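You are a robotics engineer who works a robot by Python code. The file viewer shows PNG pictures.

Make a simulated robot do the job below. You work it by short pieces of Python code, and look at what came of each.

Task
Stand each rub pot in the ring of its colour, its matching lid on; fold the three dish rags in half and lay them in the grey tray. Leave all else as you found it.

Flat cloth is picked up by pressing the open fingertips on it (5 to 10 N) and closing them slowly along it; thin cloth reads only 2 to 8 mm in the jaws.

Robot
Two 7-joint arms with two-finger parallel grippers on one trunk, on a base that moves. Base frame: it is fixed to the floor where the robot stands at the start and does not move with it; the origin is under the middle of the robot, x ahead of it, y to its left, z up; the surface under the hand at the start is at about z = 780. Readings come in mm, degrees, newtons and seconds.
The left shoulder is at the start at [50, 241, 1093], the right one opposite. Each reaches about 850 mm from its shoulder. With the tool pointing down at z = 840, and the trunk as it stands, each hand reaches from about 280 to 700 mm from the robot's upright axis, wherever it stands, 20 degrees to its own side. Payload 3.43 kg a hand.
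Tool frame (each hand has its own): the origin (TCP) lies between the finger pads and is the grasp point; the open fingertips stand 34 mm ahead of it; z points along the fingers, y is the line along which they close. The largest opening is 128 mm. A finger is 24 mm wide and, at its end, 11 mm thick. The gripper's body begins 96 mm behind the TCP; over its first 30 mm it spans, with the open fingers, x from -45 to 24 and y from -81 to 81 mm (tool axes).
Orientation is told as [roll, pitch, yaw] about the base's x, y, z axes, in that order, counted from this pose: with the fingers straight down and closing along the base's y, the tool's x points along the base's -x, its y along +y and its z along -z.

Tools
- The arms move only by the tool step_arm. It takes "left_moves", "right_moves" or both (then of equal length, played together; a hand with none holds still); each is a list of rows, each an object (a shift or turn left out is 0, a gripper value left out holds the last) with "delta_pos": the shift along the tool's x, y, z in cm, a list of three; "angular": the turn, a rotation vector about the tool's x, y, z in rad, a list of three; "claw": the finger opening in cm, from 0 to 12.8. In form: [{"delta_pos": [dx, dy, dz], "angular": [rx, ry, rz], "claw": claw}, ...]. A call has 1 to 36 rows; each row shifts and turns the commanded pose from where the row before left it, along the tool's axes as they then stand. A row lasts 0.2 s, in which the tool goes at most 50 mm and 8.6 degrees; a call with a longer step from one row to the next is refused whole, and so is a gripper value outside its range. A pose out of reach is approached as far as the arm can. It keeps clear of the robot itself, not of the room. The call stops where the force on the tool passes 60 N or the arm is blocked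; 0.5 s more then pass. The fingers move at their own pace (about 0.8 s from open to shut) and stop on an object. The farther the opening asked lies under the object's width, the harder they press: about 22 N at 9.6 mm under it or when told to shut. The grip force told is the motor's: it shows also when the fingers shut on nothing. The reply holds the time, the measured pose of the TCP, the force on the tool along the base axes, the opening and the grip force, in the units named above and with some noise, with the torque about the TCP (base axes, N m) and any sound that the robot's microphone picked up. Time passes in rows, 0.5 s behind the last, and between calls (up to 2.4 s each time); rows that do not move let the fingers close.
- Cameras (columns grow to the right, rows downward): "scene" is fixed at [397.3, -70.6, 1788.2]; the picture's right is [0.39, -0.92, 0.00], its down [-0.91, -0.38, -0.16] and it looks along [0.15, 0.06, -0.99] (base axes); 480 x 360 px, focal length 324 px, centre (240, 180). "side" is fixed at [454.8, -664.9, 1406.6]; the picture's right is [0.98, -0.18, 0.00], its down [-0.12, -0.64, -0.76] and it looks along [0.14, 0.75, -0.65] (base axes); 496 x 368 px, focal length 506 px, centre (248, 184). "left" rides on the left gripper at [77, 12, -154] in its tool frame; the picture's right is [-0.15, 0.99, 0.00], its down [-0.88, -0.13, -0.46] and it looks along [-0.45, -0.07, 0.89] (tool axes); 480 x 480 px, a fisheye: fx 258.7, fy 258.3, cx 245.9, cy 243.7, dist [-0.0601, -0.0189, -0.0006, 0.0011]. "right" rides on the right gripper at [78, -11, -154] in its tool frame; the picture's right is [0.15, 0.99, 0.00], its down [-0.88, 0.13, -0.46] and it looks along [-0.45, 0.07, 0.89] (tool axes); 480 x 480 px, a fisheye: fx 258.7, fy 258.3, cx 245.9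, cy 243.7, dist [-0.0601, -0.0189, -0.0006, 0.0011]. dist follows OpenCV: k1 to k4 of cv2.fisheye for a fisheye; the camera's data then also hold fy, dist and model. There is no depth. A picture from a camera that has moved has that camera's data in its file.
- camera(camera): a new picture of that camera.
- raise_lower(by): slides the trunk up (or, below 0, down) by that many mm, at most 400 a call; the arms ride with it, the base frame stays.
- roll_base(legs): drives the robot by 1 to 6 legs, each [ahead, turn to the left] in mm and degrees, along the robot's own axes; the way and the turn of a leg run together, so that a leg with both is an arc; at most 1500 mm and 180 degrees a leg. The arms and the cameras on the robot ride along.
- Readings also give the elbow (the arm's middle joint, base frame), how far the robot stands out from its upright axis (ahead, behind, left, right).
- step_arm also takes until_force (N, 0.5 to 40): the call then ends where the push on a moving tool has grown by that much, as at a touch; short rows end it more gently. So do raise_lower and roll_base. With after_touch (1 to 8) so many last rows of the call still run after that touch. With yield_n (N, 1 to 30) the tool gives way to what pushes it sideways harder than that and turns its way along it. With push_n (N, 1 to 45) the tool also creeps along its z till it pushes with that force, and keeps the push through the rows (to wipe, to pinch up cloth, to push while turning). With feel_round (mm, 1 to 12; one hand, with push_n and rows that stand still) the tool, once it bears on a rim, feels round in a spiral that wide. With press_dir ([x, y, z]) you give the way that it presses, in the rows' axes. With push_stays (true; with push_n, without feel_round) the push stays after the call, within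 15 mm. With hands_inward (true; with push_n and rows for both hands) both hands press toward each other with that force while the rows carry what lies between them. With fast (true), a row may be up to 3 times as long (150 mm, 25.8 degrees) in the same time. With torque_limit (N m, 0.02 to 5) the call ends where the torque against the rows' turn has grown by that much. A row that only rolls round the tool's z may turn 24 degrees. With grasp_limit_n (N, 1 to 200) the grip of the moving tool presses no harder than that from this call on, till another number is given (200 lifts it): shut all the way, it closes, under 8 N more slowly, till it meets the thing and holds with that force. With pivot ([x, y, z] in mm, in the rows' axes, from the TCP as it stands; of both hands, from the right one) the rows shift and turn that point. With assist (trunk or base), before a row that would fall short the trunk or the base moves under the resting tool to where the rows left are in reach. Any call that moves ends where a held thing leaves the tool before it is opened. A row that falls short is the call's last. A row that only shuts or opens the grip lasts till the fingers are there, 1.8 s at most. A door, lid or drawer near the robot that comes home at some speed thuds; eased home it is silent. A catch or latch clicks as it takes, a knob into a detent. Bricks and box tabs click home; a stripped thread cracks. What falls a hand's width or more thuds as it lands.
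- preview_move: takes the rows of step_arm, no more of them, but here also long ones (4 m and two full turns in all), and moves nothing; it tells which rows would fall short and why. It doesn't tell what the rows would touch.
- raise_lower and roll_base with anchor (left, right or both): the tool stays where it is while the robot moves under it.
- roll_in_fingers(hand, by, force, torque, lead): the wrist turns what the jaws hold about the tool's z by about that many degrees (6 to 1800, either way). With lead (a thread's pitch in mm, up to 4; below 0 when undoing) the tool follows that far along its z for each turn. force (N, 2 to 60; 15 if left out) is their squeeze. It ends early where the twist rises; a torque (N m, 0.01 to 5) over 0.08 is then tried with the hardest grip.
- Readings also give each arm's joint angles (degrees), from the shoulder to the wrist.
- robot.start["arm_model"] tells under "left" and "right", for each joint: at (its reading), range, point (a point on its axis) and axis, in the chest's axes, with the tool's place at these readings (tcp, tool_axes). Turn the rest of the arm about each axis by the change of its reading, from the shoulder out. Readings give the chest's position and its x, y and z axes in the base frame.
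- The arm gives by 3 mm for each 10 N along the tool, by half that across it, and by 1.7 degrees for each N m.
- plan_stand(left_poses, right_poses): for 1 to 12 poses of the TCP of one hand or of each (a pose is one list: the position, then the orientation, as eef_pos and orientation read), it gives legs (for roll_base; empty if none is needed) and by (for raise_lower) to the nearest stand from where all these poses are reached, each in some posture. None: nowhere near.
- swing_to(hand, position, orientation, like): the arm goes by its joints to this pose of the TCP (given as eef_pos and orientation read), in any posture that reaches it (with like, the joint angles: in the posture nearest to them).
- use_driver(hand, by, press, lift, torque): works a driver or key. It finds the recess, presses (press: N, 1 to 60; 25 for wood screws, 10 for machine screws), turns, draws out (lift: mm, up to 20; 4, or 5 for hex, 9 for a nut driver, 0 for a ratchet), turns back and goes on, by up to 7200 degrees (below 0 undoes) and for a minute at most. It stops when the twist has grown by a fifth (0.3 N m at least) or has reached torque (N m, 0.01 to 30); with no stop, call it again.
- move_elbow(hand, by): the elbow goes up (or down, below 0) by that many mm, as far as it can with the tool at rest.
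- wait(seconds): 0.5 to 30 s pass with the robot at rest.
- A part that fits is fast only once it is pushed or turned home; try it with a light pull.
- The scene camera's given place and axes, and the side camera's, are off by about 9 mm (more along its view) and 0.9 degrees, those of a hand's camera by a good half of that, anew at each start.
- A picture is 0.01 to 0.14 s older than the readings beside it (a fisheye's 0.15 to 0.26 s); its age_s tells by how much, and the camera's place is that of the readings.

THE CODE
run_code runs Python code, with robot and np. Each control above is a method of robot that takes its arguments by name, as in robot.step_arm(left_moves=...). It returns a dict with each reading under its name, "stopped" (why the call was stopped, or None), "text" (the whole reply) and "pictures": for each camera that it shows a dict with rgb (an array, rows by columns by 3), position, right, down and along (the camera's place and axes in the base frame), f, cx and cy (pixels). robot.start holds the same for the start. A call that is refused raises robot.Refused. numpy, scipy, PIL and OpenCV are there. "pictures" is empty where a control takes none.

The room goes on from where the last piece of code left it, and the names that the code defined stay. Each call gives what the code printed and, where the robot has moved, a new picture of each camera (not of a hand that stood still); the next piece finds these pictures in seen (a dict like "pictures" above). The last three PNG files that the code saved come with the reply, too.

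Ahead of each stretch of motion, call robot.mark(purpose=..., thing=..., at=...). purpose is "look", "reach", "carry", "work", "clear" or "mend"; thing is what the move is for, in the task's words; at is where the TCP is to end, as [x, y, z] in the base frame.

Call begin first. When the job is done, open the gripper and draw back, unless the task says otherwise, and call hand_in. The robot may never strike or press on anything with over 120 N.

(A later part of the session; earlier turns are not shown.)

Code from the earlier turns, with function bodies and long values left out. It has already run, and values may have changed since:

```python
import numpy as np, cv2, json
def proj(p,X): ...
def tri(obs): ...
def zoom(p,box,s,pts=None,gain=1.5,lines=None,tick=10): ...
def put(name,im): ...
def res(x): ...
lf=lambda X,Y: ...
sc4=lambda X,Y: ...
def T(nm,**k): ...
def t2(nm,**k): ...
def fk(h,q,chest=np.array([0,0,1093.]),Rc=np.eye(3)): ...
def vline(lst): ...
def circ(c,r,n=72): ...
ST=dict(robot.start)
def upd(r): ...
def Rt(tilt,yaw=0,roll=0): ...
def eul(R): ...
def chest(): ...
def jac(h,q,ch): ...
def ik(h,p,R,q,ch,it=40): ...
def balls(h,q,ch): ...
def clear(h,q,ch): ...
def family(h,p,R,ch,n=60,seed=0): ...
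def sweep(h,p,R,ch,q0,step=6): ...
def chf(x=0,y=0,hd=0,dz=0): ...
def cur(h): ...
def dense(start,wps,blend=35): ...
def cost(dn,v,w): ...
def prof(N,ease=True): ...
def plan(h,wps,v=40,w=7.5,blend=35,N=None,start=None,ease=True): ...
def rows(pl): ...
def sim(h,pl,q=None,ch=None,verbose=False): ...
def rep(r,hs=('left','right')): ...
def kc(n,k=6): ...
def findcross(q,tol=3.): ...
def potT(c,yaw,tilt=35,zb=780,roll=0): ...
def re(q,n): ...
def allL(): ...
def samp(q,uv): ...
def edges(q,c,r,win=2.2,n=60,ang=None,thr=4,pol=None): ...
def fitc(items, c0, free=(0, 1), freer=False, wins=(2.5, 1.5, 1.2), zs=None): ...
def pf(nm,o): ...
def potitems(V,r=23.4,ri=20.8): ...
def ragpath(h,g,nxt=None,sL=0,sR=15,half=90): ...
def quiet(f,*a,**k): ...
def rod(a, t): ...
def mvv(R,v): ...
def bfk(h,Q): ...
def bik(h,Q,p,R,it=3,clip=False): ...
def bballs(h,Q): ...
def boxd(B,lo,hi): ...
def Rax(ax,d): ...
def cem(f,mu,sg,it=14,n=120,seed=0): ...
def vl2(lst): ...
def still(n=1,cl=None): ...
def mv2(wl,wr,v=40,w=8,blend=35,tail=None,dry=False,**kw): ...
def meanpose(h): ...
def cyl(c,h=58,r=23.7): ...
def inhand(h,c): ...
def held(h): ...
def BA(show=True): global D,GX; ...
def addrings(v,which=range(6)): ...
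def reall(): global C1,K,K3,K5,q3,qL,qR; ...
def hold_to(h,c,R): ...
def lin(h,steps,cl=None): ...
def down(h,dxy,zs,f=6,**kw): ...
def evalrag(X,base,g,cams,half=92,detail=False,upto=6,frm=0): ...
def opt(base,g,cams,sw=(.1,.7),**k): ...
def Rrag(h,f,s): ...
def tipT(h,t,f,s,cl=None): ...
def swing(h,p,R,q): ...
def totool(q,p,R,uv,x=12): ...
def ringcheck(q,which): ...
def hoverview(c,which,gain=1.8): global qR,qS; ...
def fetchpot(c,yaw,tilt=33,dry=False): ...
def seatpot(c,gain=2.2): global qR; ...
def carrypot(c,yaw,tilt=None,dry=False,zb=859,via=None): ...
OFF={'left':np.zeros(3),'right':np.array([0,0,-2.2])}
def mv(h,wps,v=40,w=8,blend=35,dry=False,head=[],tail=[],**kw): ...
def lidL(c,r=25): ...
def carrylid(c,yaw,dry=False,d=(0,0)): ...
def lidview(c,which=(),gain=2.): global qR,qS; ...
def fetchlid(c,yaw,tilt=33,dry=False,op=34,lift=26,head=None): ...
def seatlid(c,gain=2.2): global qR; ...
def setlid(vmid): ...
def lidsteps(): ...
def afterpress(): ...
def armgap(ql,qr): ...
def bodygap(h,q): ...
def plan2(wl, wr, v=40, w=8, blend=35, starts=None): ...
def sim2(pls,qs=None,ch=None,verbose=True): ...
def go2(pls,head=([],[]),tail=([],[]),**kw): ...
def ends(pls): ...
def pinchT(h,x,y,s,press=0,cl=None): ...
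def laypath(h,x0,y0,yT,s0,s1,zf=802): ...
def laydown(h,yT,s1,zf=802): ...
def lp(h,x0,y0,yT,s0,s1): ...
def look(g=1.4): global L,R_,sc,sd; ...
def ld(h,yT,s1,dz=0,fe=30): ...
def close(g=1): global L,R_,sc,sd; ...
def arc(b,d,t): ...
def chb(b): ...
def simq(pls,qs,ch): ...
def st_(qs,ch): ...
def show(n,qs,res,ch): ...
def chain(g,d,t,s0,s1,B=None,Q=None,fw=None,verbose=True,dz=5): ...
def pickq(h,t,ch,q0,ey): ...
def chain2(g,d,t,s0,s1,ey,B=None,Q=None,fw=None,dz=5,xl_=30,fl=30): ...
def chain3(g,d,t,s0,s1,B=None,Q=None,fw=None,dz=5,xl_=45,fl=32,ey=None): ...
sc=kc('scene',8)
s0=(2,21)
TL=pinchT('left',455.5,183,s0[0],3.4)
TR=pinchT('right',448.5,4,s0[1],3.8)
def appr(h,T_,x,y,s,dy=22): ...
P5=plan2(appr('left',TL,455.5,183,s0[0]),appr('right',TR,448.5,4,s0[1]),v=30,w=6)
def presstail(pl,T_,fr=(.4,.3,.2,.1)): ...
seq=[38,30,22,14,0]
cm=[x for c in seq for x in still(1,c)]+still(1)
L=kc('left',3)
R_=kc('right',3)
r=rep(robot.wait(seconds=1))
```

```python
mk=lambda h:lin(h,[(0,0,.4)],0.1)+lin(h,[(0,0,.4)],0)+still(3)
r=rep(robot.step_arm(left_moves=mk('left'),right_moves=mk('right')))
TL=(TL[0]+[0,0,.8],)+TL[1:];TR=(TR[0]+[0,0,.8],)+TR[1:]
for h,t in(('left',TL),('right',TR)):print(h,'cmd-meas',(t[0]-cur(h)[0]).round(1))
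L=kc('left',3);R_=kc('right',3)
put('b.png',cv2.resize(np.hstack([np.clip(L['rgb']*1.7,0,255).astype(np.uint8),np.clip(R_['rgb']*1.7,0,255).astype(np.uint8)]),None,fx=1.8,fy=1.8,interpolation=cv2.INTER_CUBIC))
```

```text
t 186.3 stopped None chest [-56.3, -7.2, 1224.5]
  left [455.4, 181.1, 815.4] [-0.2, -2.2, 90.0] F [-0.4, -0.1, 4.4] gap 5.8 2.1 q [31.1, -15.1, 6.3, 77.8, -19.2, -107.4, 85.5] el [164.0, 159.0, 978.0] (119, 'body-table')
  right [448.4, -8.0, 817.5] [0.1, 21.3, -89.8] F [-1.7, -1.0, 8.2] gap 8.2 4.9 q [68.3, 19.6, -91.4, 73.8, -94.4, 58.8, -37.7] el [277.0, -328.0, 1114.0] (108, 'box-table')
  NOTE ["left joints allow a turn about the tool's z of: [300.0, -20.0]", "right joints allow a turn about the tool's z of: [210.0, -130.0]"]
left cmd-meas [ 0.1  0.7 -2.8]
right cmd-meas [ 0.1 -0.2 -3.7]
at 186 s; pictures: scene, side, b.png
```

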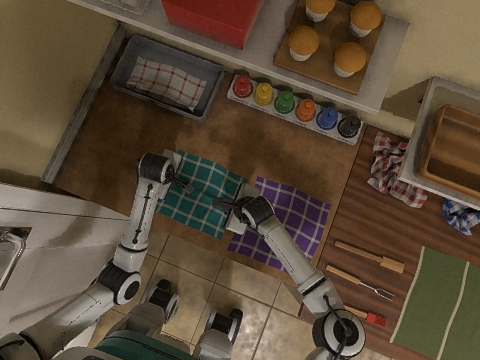

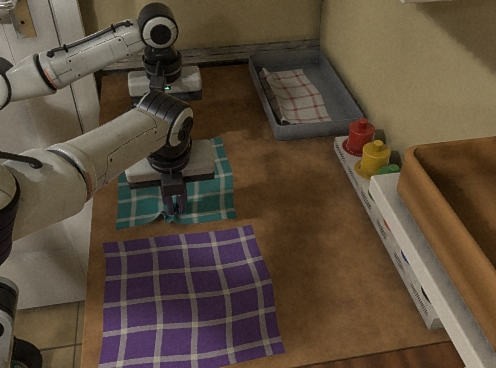

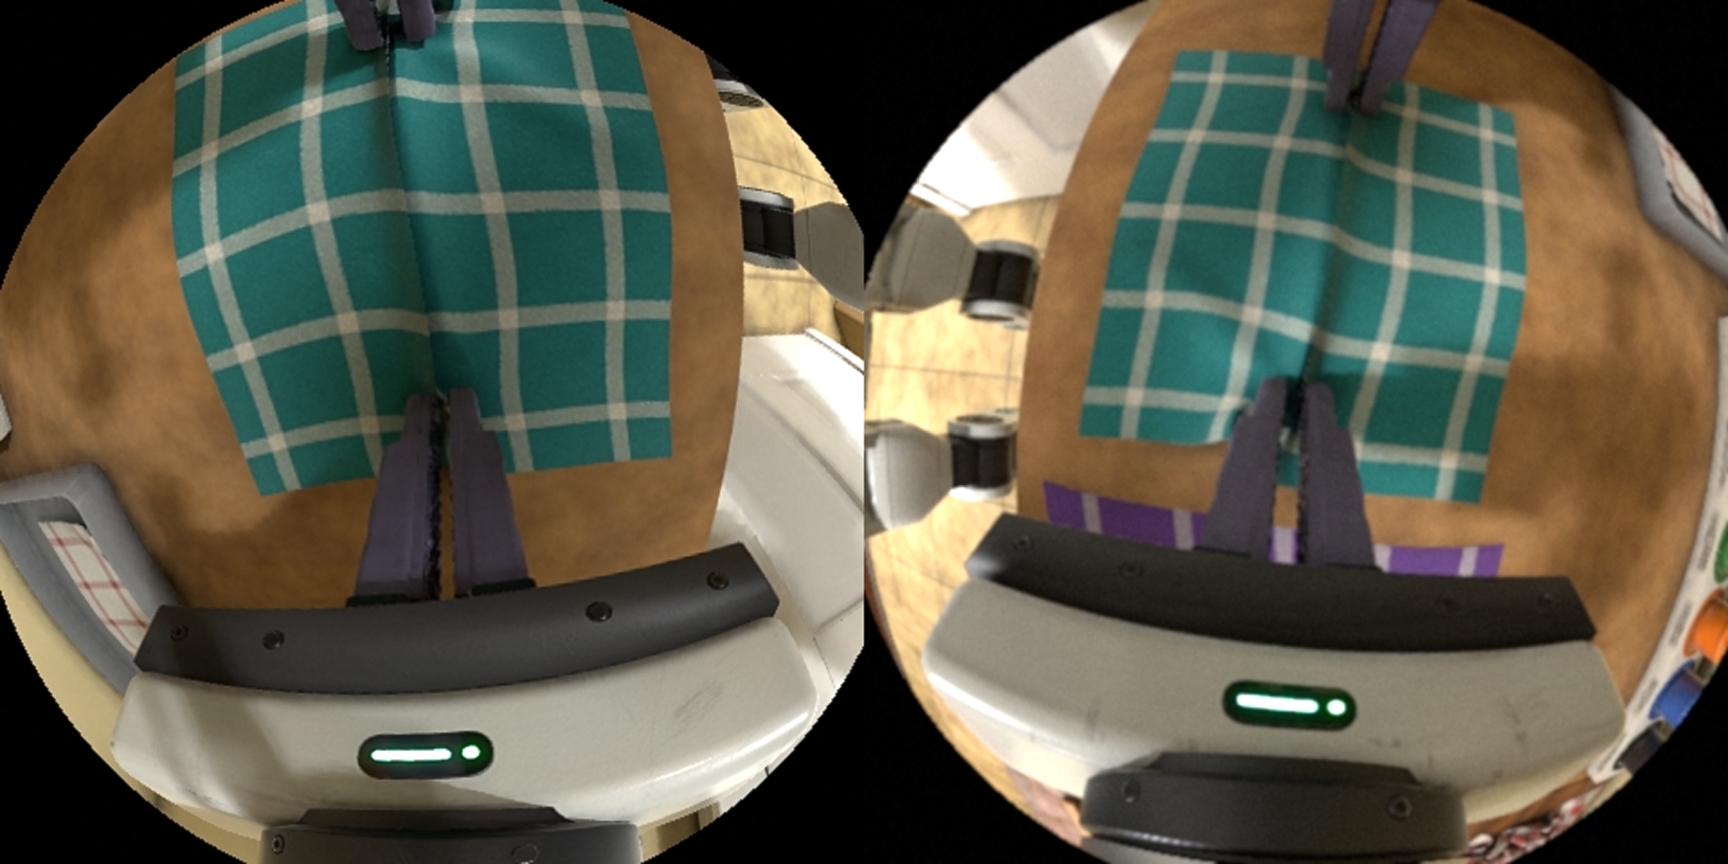

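```python
cm=still(1,3.1)+still(1,0)+still(1)
r=rep(robot.step_arm(left_moves=cm,right_moves=cm))
for h,t in(('left',TL),('right',TR)):print(h,'cmd-meas',(t[0]-cur(h)[0]).round(1))
L=kc('left',3);R_=kc('right',3)
put('b.png',cv2.resize(np.hstack([np.clip(L['rgb']*1.7,0,255).astype(np.uint8),np.clip(R_['rgb']*1.7,0,255).astype(np.uint8)]),None,fx=1.8,fy=1.8,interpolation=cv2.INTER_CUBIC))
```

```text
t 188.7 stopped None chest [-55.5, -7.1, 1224.5]
  left [456.3, 180.6, 816.2] [-0.1, -2.0, 90.0] F [-1.3, -1.0, -0.2] gap 2.4 21.6 q [31.3, -15.2, 6.4, 77.7, -19.2, -107.6, 85.5] el [165.0, 159.0, 979.0] (120, 'body-table')
  right [449.0, -7.5, 818.4] [0.0, 21.2, -89.9] F [-1.0, -0.1, 1.1] gap 2.4 21.8 q [68.5, 19.5, -91.3, 73.9, -94.4, 59.0, -37.5] el [278.0, -328.0, 1114.0] (109, 'box-table')
  NOTE ["left joints allow a turn about the tool's z of: [300.0, -20.0]", "right joints allow a turn about the tool's z of: [210.0, -130.0]"]
left cmd-meas [-0.8  1.2 -3.6]
right cmd-meas [-0.5 -0.7 -4.6]
at 189 s; pictures: scene, right, left, side, b.png
```

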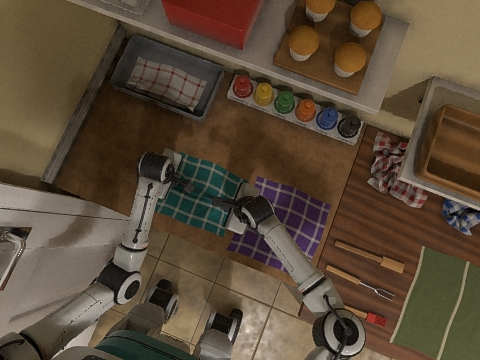

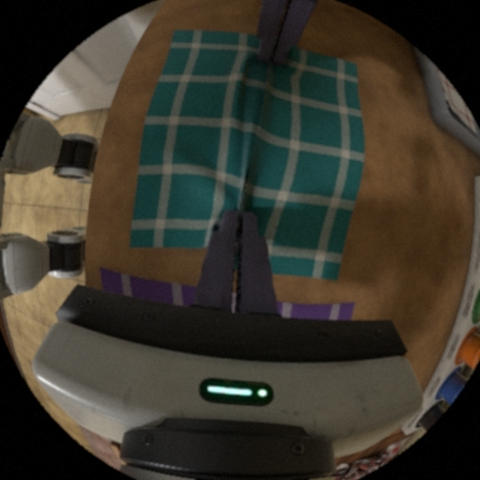

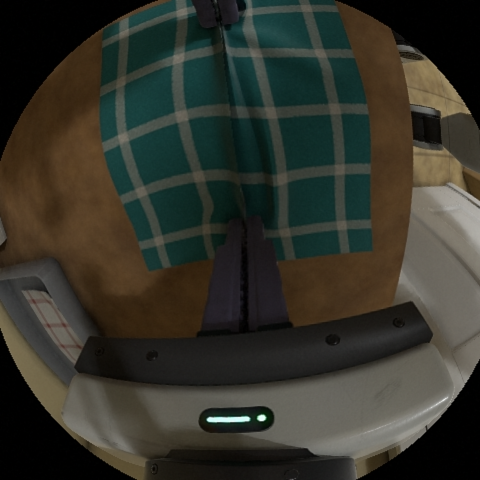

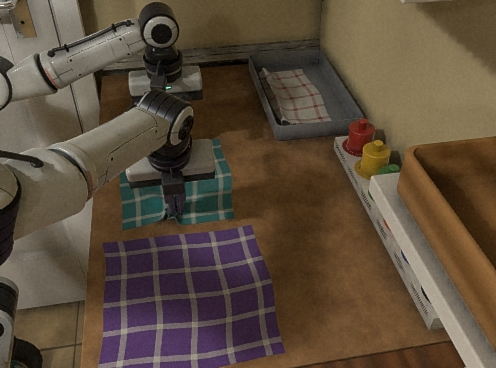

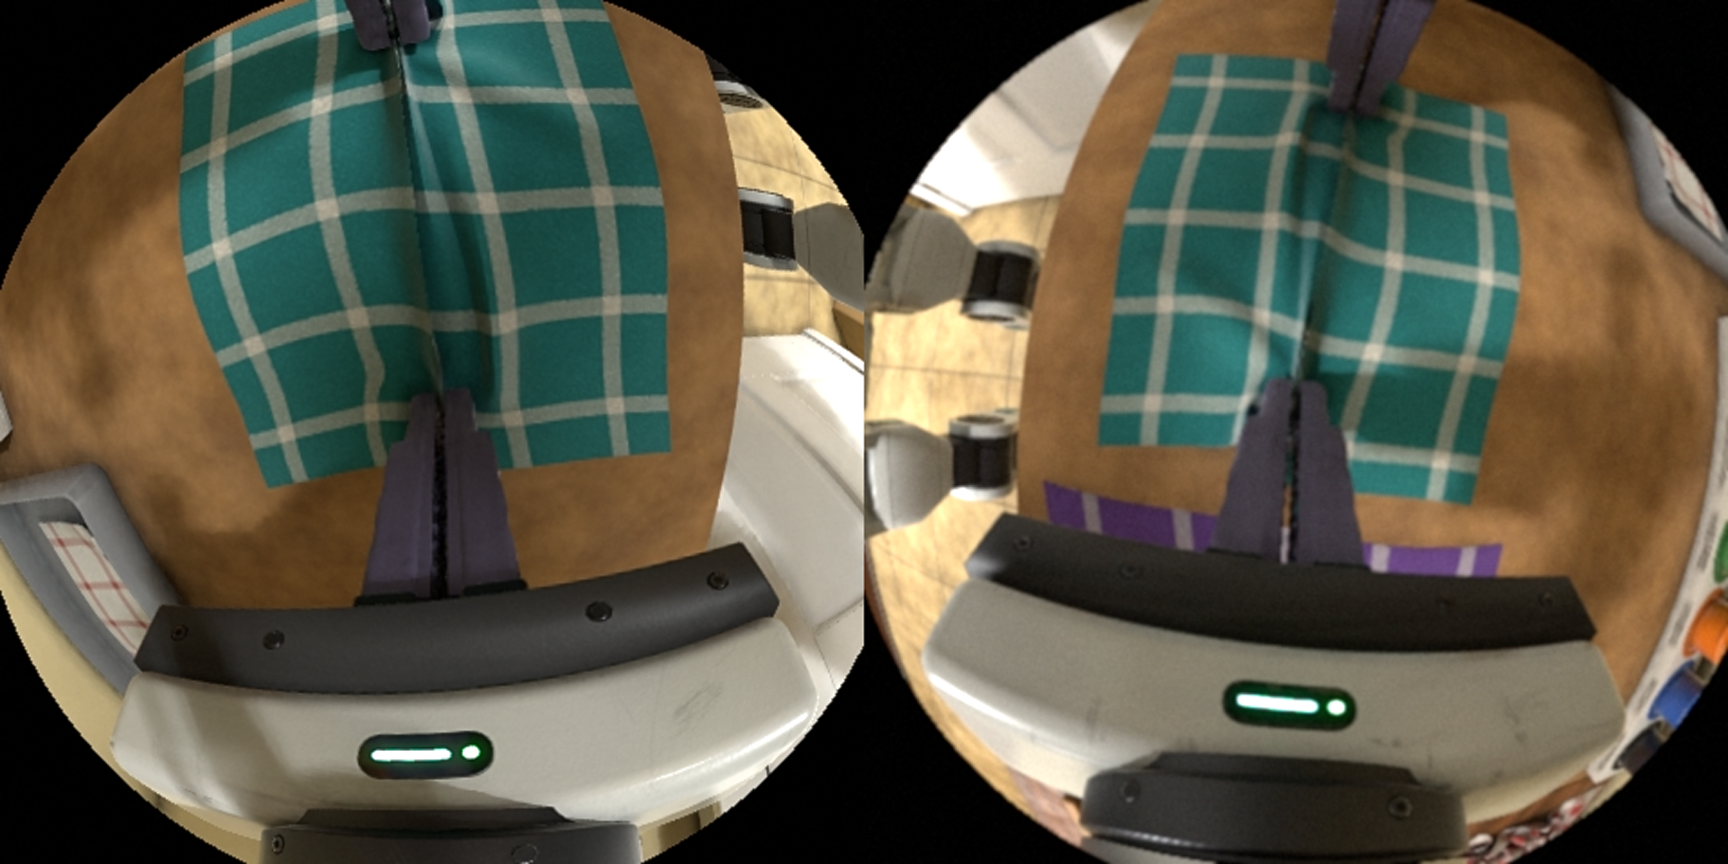

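```python
OFF['left']=TL[0]-cur('left')[0];OFF['right']=TR[0]-cur('right')[0]
for h in('left','right'):
    p,R=cur(h);print(h,(p+34*R[:,2]).round(1))
s1=(10,27)
P6=plan2([tipT('left',(468,188,850),15,s0[0]+1)+(35,),tipT('left',(525,232,948),34,s0[0]+4)],[tipT('right',(462,10,853),15,s0[1]+1)+(35,),tipT('right',(522,54,950),34,s0[1]+3)],v=28,w=6)
qs=sim2(P6)
Bt=arc(tuple(ST['robot x, y, heading']),191,9.2);ch=chb(Bt);st=st_(qs,ch);print(Bt,[(p+34*R[:,2]).round() for p,R in st],clear('left',qs[0],ch),clear('right',qs[1],ch))
W=lambda h,y,s:[tipT(h,(770,y,945),43,s),tipT(h,(838,y,928),45,s)]
P7=plan2(W('left',432,s1[0]),W('right',254,s1[1]),starts=st,v=28);qs=sim2(P7,qs,ch)
```

```text
left [456.4 181.8 782.2]
right [449.    4.8 786.7]
[457. 184. 788.] sp 179 L [  30  -15    6   81  -19 -107   85] [159. 158. 975.] (124, 'body-table') 6 R [ 69  21 -92  77 -97  58 -35] (114, 'box-table') 163 37 0
[461. 185. 808.] sp 179 L [  28  -16    5   87  -20 -108   84] [150. 155. 970.] (139, 'body-table') -1 R [  71   23  -93   83 -101   56  -30] (132, 'body-table') 170 36 0
[467. 188. 836.] sp 178 L [  26  -16    3   95  -20 -108   84] [142. 152. 966.] (158, 'upper-handle') -8 R [  74   25  -93   90 -107   55  -24] (151, 'body-table') 177 36 0
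[477. 195. 862.] sp 178 L [  26  -16    3  100  -20 -107   83] [140. 153. 964.] (157, 'upper-handle') -9 R [  76   25  -93   94 -113   55  -19] (169, 'body-table') 180 36 0
[490. 205. 886.] sp 178 L [  26  -15    2  103  -20 -106   82] [142. 156. 965.] (155, 'upper-handle') -6 R [  77   25  -93   95 -117   55  -17] (184, 'body-table') 179 36 0
[503. 215. 910.] sp 178 L [  27  -14    3  106  -20 -104   82] [147. 161. 966.] (153, 'upper-handle') -1 R [  79   24  -92   96 -121   55  -14] (198, 'body-table') 178 35 0
[515. 224. 930.] sp 178 L [  28  -14    3  107  -19 -103   81] [151. 165. 968.] (151, 'upper-handle') 4 R [  80   23  -92   96 -125   55  -13] (194, 'body-shelf') 176 35 0
[522. 230. 943.] sp 178 L [  29  -13    3  108  -19 -102   81] [154. 167. 969.] (150, 'upper-handle') 6 R [  81   22  -92   96 -127   55  -12] (187, 'body-shelf') 175 35 0
[525. 232. 948.] sp 178 L [  29  -13    3  108  -19 -101   81] [155. 168. 969.] (150, 'upper-handle') 8 R [  81   22  -92   96 -127   55  -12] (185, 'body-shelf') 175 35 0
(np.float64(131.94812343433804), np.float64(9.35538414482262), 10.0) [array([667., 337., 948.]), array([692., 161., 950.])] (75, 'body-shelf') (64, 'wrist-shelf')
[674. 344. 948.] sp 178 L [  29  -12    4  107  -18 -100   80] [314. 220. 970.] (73, 'body-shelf') 11 R [  81   21  -92   95 -128   55  -11] (63, 'wrist-shelf') 172 35 0
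[689. 357. 947.] sp 178 L [ 31 -11   5 105 -15 -97  79] [319. 229. 972.] (70, 'body-shelf') 20 R [  81   18  -92   91 -130   54  -10] (61, 'wrist-shelf') 166 34 0
[708. 375. 947.] sp 178 L [ 32  -9   7 101 -13 -93  78] [325. 242. 976.] (68, 'body-shelf') 31 R [  80   14  -92   86 -133   54   -9] (59, 'wrist-shelf') 157 34 0
[728. 394. 946.] sp 178 L [ 34  -7   9  96 -10 -89  76] [332. 255. 981.] (68, 'body-shelf') 42 R [  79   10  -92   81 -136   53   -8] (57, 'wrist-shelf') 148 34 0
[748. 412. 945.] sp 179 L [ 36  -5  10  91  -7 -84  74] [338. 268. 986.] (66, 'wrist-shelf') 54 R [  79    6  -92   75 -138   51   -7] (56, 'wrist-shelf') 139 35 0
[771. 426. 943.] sp 178 L [ 39  -3  11  85  -5 -79  73] [347. 279. 995.] (56, 'wrist-shelf') 65 R [  78    2  -92   68 -139   49   -8] (53, 'wrist-shelf') 130 34 0
[797. 432. 938.] sp 178 L [ 42  -2  11  78  -5 -74  73] [ 358.  285. 1006.] (45, 'wrist-shelf') 74 R [  78   -1  -92   60 -138   45  -11] (49, 'wrist-shelf') 123 34 0
[819. 432. 933.] sp 178 L [ 45  -2  11  71  -5 -69  73] [ 368.  288. 1017.] (39, 'wrist-shelf') 81 R [  77   -3  -92   52 -136   40  -16] (48, 'wrist-shelf') 117 34 0
[833. 432. 929.] sp 178 L [ 47  -2  11  66  -5 -66  74] [ 375.  290. 1025.] (37, 'wrist-shelf') 86 R [  77   -5  -92   46 -133   38  -19] (49, 'wrist-shelf') 113 34 0
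[838. 432. 928.] sp 178 L [ 47  -2  11  64  -5 -65  74] [ 378.  291. 1029.] (37, 'wrist-shelf') 88 R [  77   -6  -92   44 -132   37  -21] (48, 'body-back') 111 34 0
at 189 s; pictures: none, as the robot has not moved
```

```python
P6=plan2([tipT('left',(484,200,850),15,s0[0]+1)+(35,),tipT('left',(535,242,948),34,s0[0]+4)],[tipT('right',(478,22,853),15,s0[1]+1)+(35,),tipT('right',(532,63,950),34,s0[1]+3)],v=26,w=6)
robot.mark(purpose='work',thing='teal dish rag',at=[float(v) for v in P6[0][1][-1][0]])
r=go2(P6,tail=(still(1),still(1)))
sd=kc('side',6);L=kc('left',3);R_=kc('right',3)
put('a.png',zoom(sd,(140,20,300,170),6,gain=1.7))
```

```text
t 191.4 stopped None chest [-55.2, -7.0, 1223.9]
  left [516.3, 238.8, 976.0] [-33.9, -5.0, 93.1] F [-2.5, -0.4, -2.2] gap 2.4 22.2 q [30.4, -9.5, 2.6, 106.1, -15.0, -101.5, 82.7] el [164.0, 187.0, 970.0] (140, 'upper-handle')
  right [515.1, 49.3, 976.3] [36.3, 19.5, -76.0] F [-2.2, -0.9, 0.4] gap 2.4 21.9 q [80.8, 19.8, -90.7, 92.8, -126.5, 55.2, -13.7] el [295.0, -329.0, 1176.0] (175, 'body-shelf')
  NOTE ["left joints allow a turn about the tool's z of: [320.0, -30.0]", "right joints allow a turn about the tool's z of: [230.0, -210.0]"]
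   left tip [535.1 242.3 947.9] err [ 0.2  0.4 -0. ]
   right tip [532.4  63.  950.5] err [0.5 0.1 0.5]
at 192 s; pictures: scene, right, left, side, a.png
```

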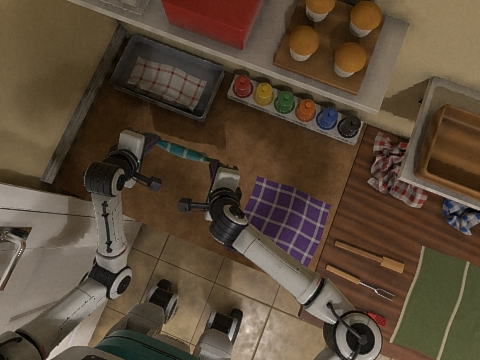

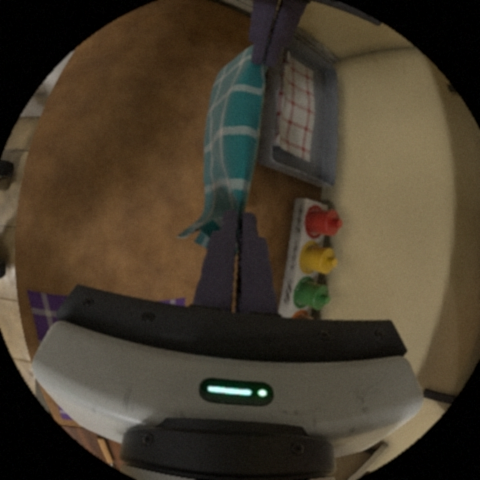

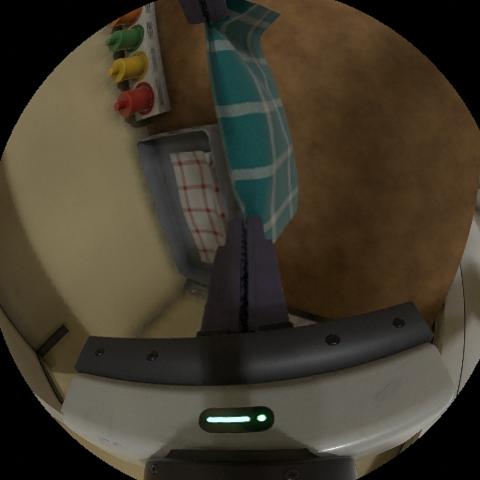

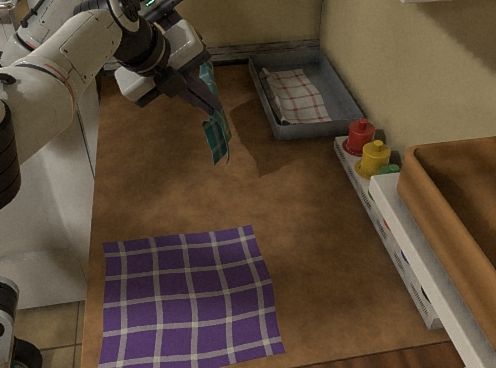

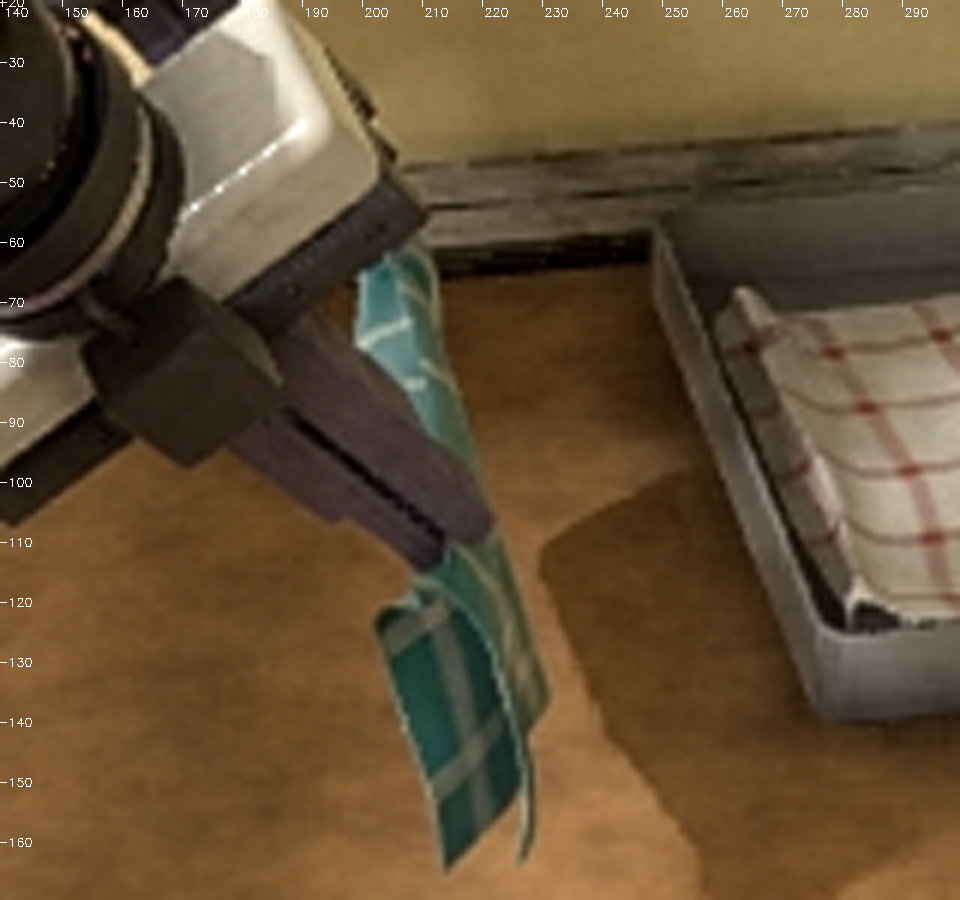

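```python
qs=(np.array(ST['left_joint angles']),np.array(ST['right_joint angles']))
Bt=arc(tuple(ST['robot x, y, heading']),190,9.2);ch=chb(Bt);st=st_(qs,ch);print(Bt,[(p+34*R[:,2]).round() for p,R in st],clear('left',qs[0],ch),clear('right',qs[1],ch))
P7=plan2(W('left',432,s1[0]),W('right',254,s1[1]),starts=st,v=28);q2,res=simq(P7,qs,ch);show('carry',q2,res,ch)
if res['cl'][0]>30 and res['cr'][0]>30:
    robot.mark(purpose='carry',thing='teal dish rag',at=[float(v) for v in P7[0][1][-1][0]])
    r=rep(robot.roll_base(legs=[[190,9.2]]));print(r['robot x, y, heading'])
    for h in('left','right'):
        p,R=cur(h);print(h,(p+34*R[:,2]).round(1))
    look()
```

```text
(np.float64(130.9536306414881), np.float64(9.261376897991086), 10.0) [array([674., 349., 948.]), array([700., 171., 951.])] (71, 'body-shelf') (56, 'wrist-shelf')
   carry L [ 47   0   9  64  -4 -65  76] [ 376.  298. 1029.] R [  76   -6  -91   44 -132   37  -22] [ 506. -116. 1152.] {'cl': (37, 'wrist-shelf'), 'cr': (48, 'body-back'), 'jl': 14, 'jr': 17, 'bl': 26, 'br': 111, 'ar': 34, 'e': 0}
t 194.2 stopped None chest [131.9, 11.2, 1223.9]
  left [656.6, 344.5, 975.9] [-34.0, -5.0, 102.7] F [-3.0, -0.1, 0.1] gap 2.4 22.0 q [30.2, -9.6, 2.4, 106.2, -15.4, -101.3, 83.2] el [317.0, 237.0, 970.0] (71, 'body-shelf')
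  right [685.9, 157.8, 975.6] [36.3, 19.5, -66.9] F [-1.8, -0.7, 0.0] gap 2.4 22.2 q [80.7, 19.7, -90.7, 92.8, -126.5, 55.2, -13.7] el [529.0, -250.0, 1176.0] (56, 'wrist-shelf')
[135.2, 12.5, 10.0]
left [674.6 351.1 947.8]
right [700.8 174.1 949.8]
at 196 s; pictures: scene, right, left, side, a.png, b.png
```

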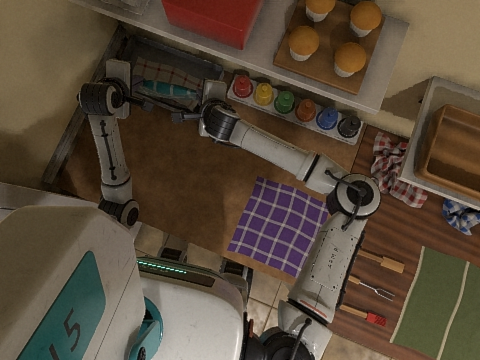

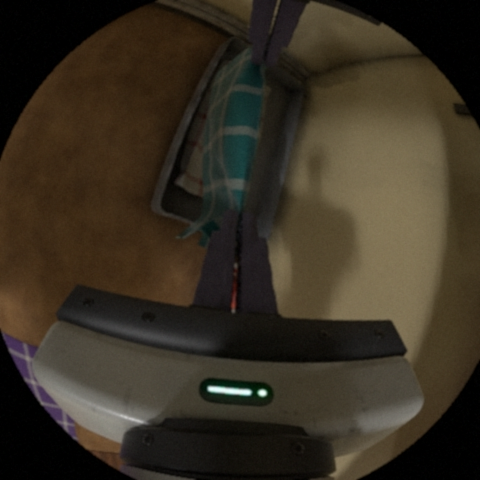

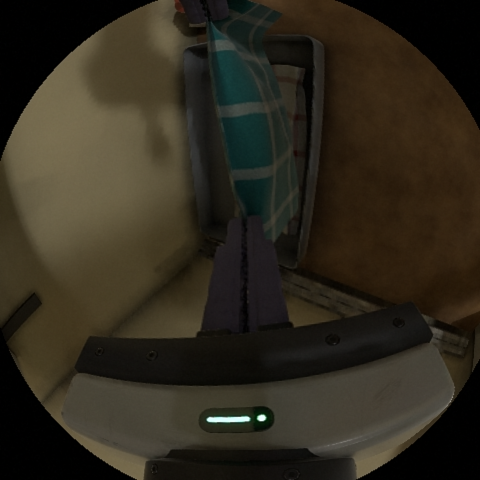

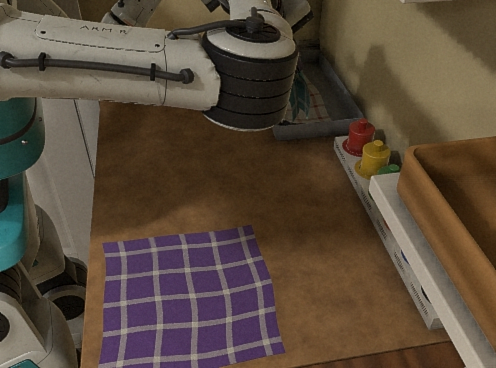

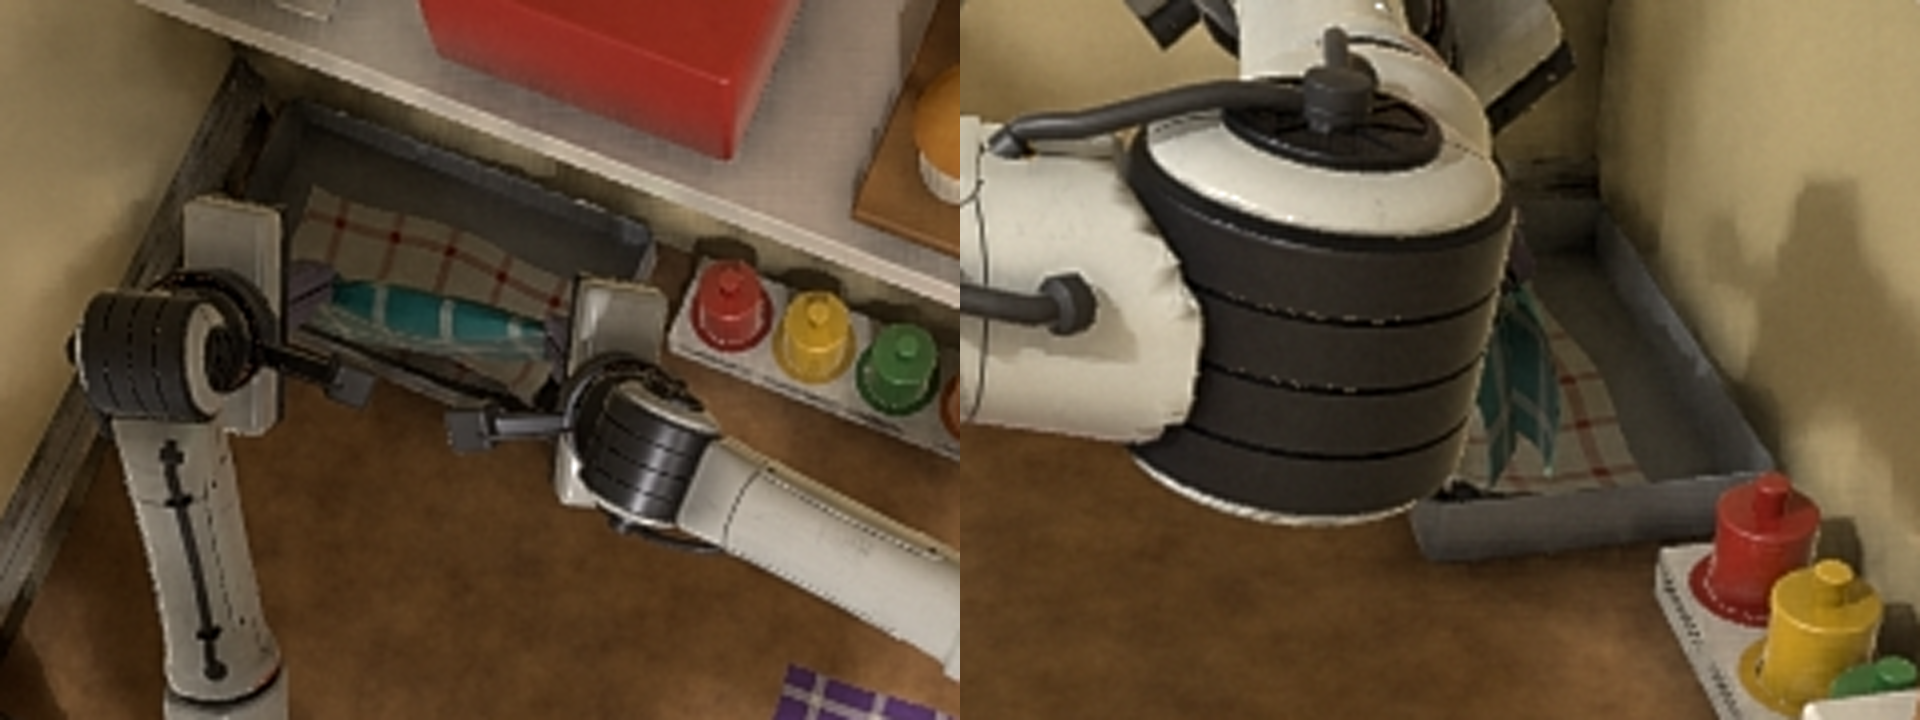

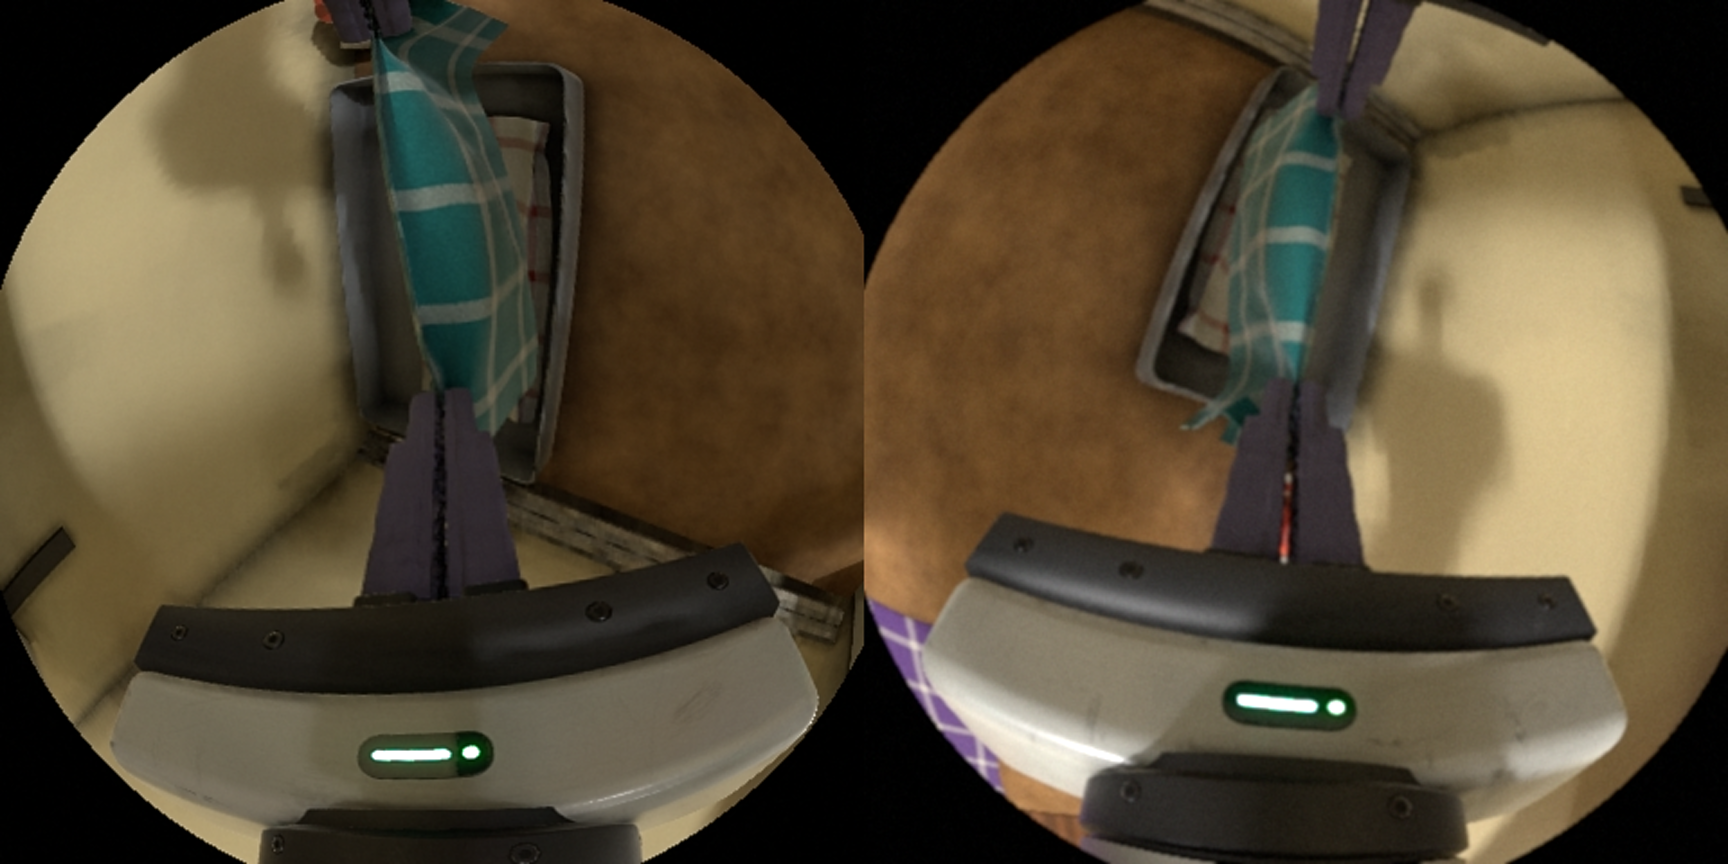

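```python
sd=kc('side',8);L=kc('left',5);R_=kc('right',5)
put('a.png',np.hstack([zoom(sd,(280,55,330,130),12,gain=2.3),zoom(R_,(165,180,240,255),12,gain=2.6)]))
put('b.png',zoom(L,(190,0,330,260),4,gain=2.8))
```

```text
at 196 s; pictures: a.png, b.png
```

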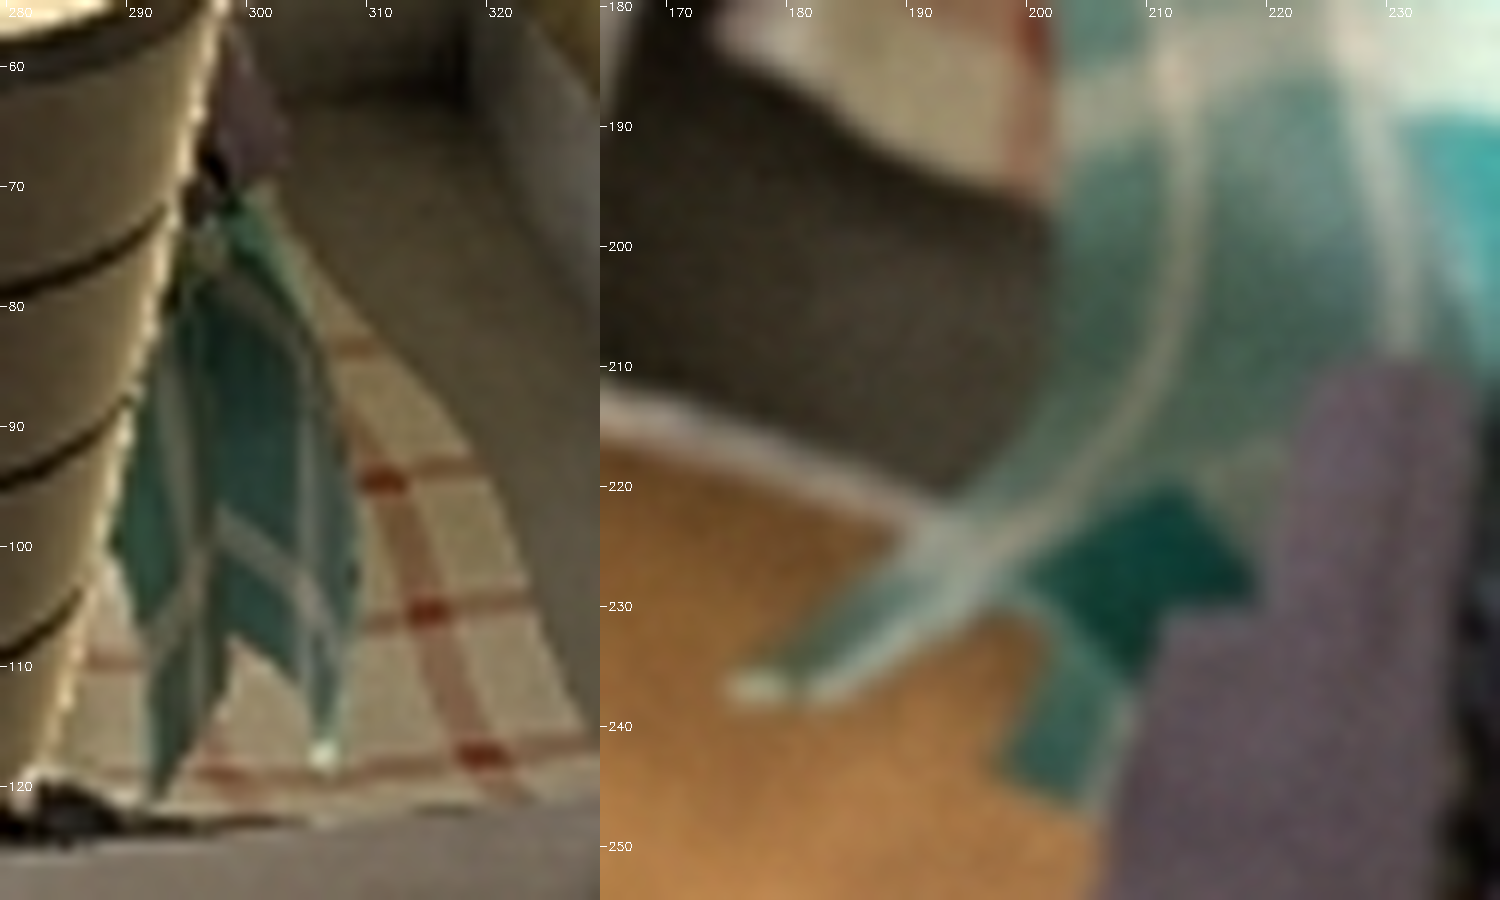

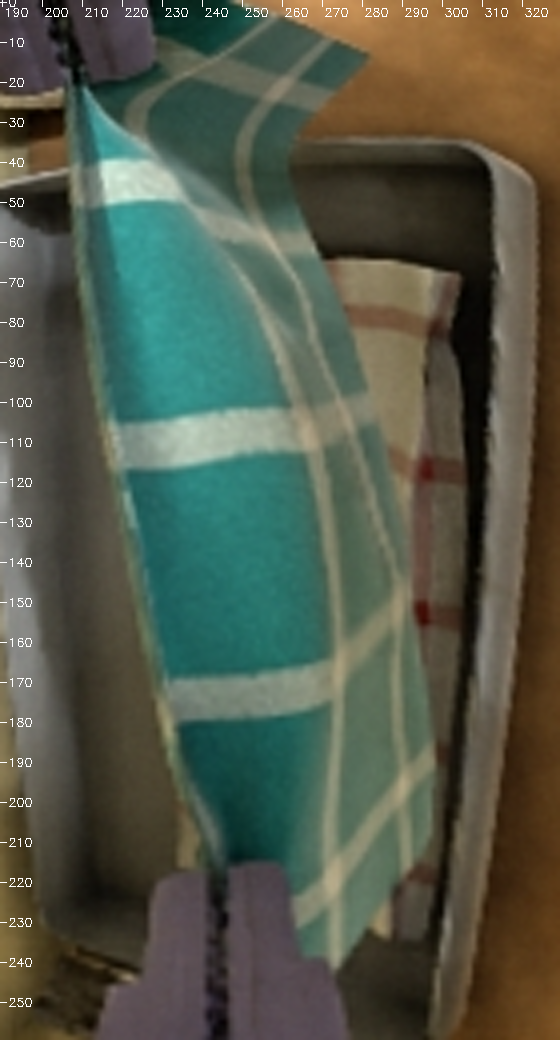

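```python
print('near corner',tri([(sd,(292.5,121.5)),(R_,(174.5,237)),(L,(282,13))]))
print('far corner',tri([(sd,(306.5,119.5)),(R_,(196.5,243.5))]))
print('white ridge right end',tri([(sd,(282,119.5)),(R_,(176,180))]))
print('white ridge dots',tri([(L,(296,117)),(sc,tuple(proj(sc,[[698,337,797]])[0]))]))
def lay2(h,y,s,dz,xe=714):
    return [tipT(h,(775,y,944),43,s)+(40,),tipT(h,(838,y,922),45,s)+(18,),tipT(h,(834,y,890+dz),45,s)+(12,),tipT(h,(795,y,864+dz),41,s)+(20,),tipT(h,(745,y,824+dz),34,s)+(20,),tipT(h,(xe,y,805+dz),26,s)]
P7=plan2(lay2('left',432,s1[0],5),lay2('right',254,s1[1],5),v=20);q2=sim2(P7)
```

```text
near corner (array([694.86877284, 149.23443553, 844.42343073]), [array([-0.3,  0.2]), array([1. , 0.1]), array([ 0.5, -0.1])])
far corner (array([723.44505336, 148.51212176, 846.34424412]), [array([-0.2,  0.1]), array([0.3, 0.1])])
white ridge right end (array([691.11148083, 221.90995726, 802.35703952]), [array([-0.9,  0.3]), array([1.4, 0.5])])
white ridge dots (array([630.3336302 , 251.17000442, 994.36435873]), [array([-19.9,   5.3]), array([0.2, 3.4])])
[680. 355. 948.] sp 179 L [  31   -9    3  105  -15 -100   83] [318. 240. 971.] (70, 'body-shelf') 25 R [  81   19  -91   92 -127   55  -13] (55, 'wrist-shelf') 168 34 0
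[692. 365. 947.] sp 178 L [ 31  -8   4 103 -13 -98  82] [321. 247. 972.] (68, 'body-shelf') 31 R [  80   17  -91   89 -129   54  -12] (54, 'wrist-shelf') 163 34 0
[707. 377. 947.] sp 178 L [ 33  -7   5 100 -11 -94  81] [325. 255. 975.] (67, 'body-shelf') 38 R [  80   14  -91   86 -131   54  -11] (53, 'wrist-shelf') 157 34 0
[723. 390. 946.] sp 178 L [ 34  -5   6  97  -9 -91  79] [330. 264. 979.] (68, 'body-shelf') 46 R [  79   11  -91   82 -133   53  -10] (52, 'wrist-shelf') 151 34 0
[739. 403. 945.] sp 178 L [ 35  -4   7  93  -7 -87  78] [334. 273. 983.] (68, 'wrist-shelf') 54 R [  79    9  -91   78 -136   52   -9] (52, 'wrist-shelf') 144 34 0
[755. 415. 945.] sp 179 L [ 37  -3   8  89  -5 -84  76] [339. 282. 988.] (61, 'wrist-shelf') 62 R [  78    6  -91   73 -137   51   -9] (52, 'wrist-shelf') 137 35 0
[772. 425. 942.] sp 178 L [ 38  -1   9  85  -4 -80  75] [345. 289. 994.] (54, 'wrist-shelf') 70 R [  78    3  -92   68 -139   49   -9] (51, 'wrist-shelf') 131 34 0
[791. 431. 938.] sp 178 L [ 40  -1   9  80  -3 -75  75] [ 352.  294. 1001.] (48, 'wrist-shelf') 76 R [  77    0  -92   62 -139   46  -11] (50, 'wrist-shelf') 125 34 0
[810. 432. 932.] sp 178 L [ 43  -1   9  74  -3 -71  75] [ 361.  296. 1010.] (43, 'wrist-shelf') 81 R [  77   -2  -92   56 -137   42  -14] (50, 'wrist-shelf') 120 34 0
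[828. 432. 925.] sp 178 L [ 45  -1   9  67  -4 -67  76] [ 369.  298. 1020.] (42, 'wrist-shelf') 87 R [  76   -4  -92   48 -135   39  -18] (53, 'wrist-shelf') 115 34 0
[836. 432. 909.] sp 178 L [ 45  -1   9  63  -4 -63  76] [ 370.  298. 1021.] (56, 'wrist-shelf') 87 R [  75   -6  -92   43 -134   35  -20] (50, 'body-back') 109 34 0
[827. 432. 891.] sp 178 L [ 43  -1   9  64  -4 -62  76] [ 363.  297. 1012.] (66, 'box-wallL') 83 R [  73   -6  -93   44 -136   35  -18] (57, 'body-back') 107 34 0
[811. 432. 879.] sp 178 L [ 41  -1   9  68  -4 -64  75] [ 353.  295. 1002.] (66, 'box-wallL') 77 R [  72   -5  -93   47 -138   37  -16] (70, 'body-back') 109 34 0
[794. 432. 867.] sp 178 L [ 38   0   9  70  -4 -67  75] [344. 294. 993.] (66, 'box-wallL') 73 R [  71   -4  -93   51 -138   38  -13] (82, 'body-back') 109 34 0
[777. 432. 855.] sp 178 L [ 36   0   9  73  -4 -69  75] [336. 293. 986.] (66, 'box-wallL') 69 R [  70   -3  -93   53 -138   39  -12] (93, 'body-back') 110 34 0
[761. 432. 842.] sp 178 L [ 35   0   9  74  -4 -71  74] [328. 293. 980.] (66, 'box-wallL') 65 R [  69   -2  -93   55 -137   40  -11] (104, 'body-table') 109 34 0
[744. 432. 829.] sp 178 L [ 33   0   9  75  -4 -74  74] [322. 292. 976.] (66, 'box-wallL') 63 R [  68   -2  -93   56 -135   41  -12] (98, 'body-table') 109 34 0
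[728. 432. 818.] sp 178 L [ 33   0   8  76  -5 -77  74] [320. 293. 974.] (66, 'box-wallL') 63 R [  68   -2  -93   57 -132   42  -13] (95, 'body-table') 108 34 0
[718. 432. 812.] sp 178 L [ 33   0   8  76  -6 -80  74] [321. 294. 974.] (66, 'box-wallL') 64 R [  67   -2  -92   57 -129   43  -14] (94, 'body-table') 107 34 0
[714. 432. 810.] sp 178 L [ 33   0   8  75  -6 -80  74] [321. 295. 975.] (66, 'box-wallL') 64 R [  67   -2  -92   57 -128   43  -15] (93, 'body-table') 107 34 0
at 196 s; pictures: none, as the robot has not moved
```

```python
def lay2(h,y,s,dz,xe=725):
    return [tipT(h,(775,y,944),43,s)+(40,),tipT(h,(829,y,925),45,s)+(15,),tipT(h,(842,y,894+dz),45,s)+(8,),tipT(h,(802,y,866+dz),41,s)+(20,),tipT(h,(756,y,827+dz),34,s)+(20,),tipT(h,(xe,y,806+dz),26,s)]
P7=plan2(lay2('left',431,s1[0],3),lay2('right',253,s1[1],3),v=17);print(len(P7[0][1]),max((p+34*R[:,2])[0] for p,R,_ in P7[1][1]))
q2,res=simq(P7,(ST['left_joint angles'],ST['right_joint angles']),chest());show('lay',q2,res,chest())
robot.mark(purpose='carry',thing='teal dish rag',at=[float(v) for v in P7[0][1][-1][0]])
r=go2(P7,tail=(still(2),still(2)))
close()
```

```text
23 838.4189132592462
   lay L [ 35   0   8  72  -6 -79  74] [329. 295. 981.] R [  67   -3  -92   53 -126   42  -18] [ 497. -133. 1103.] {'cl': (43, 'wrist-shelf'), 'cr': (48, 'body-back'), 'jl': 14, 'jr': 16, 'bl': 25, 'br': 105, 'ar': 34, 'e': 0}
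t 201.2 stopped None chest [132.5, 11.4, 1224.7]
  left [710.9, 425.7, 839.0] [-26.4, -9.2, 94.5] F [-3.3, 0.5, -0.1] gap 2.4 22.1 q [34.9, 0.1, 8.0, 72.0, -6.8, -78.7, 74.2] el [329.0, 294.0, 982.0] (67, 'box-wallL')
  right [711.7, 238.3, 835.9] [28.7, 24.1, -77.5] F [-1.4, -0.9, 0.8] gap 2.4 21.9 q [66.5, -3.0, -90.9, 53.0, -126.4, 42.5, -18.6] el [496.0, -131.9, 1101.0] (92, 'body-table')
  NOTE ["left joints allow a turn about the tool's z of: [290.0, -100.0]", "right joints allow a turn about the tool's z of: [220.0, -160.0]"]
   left tip [725.6 431.7 808.9] err [ 0.6  0.6 -0.1]
   right tip [725.  253.7 808.7] err [-0.   0.7 -0.3]
at 201 s; pictures: scene, right, left, side, a.png, b.png
```

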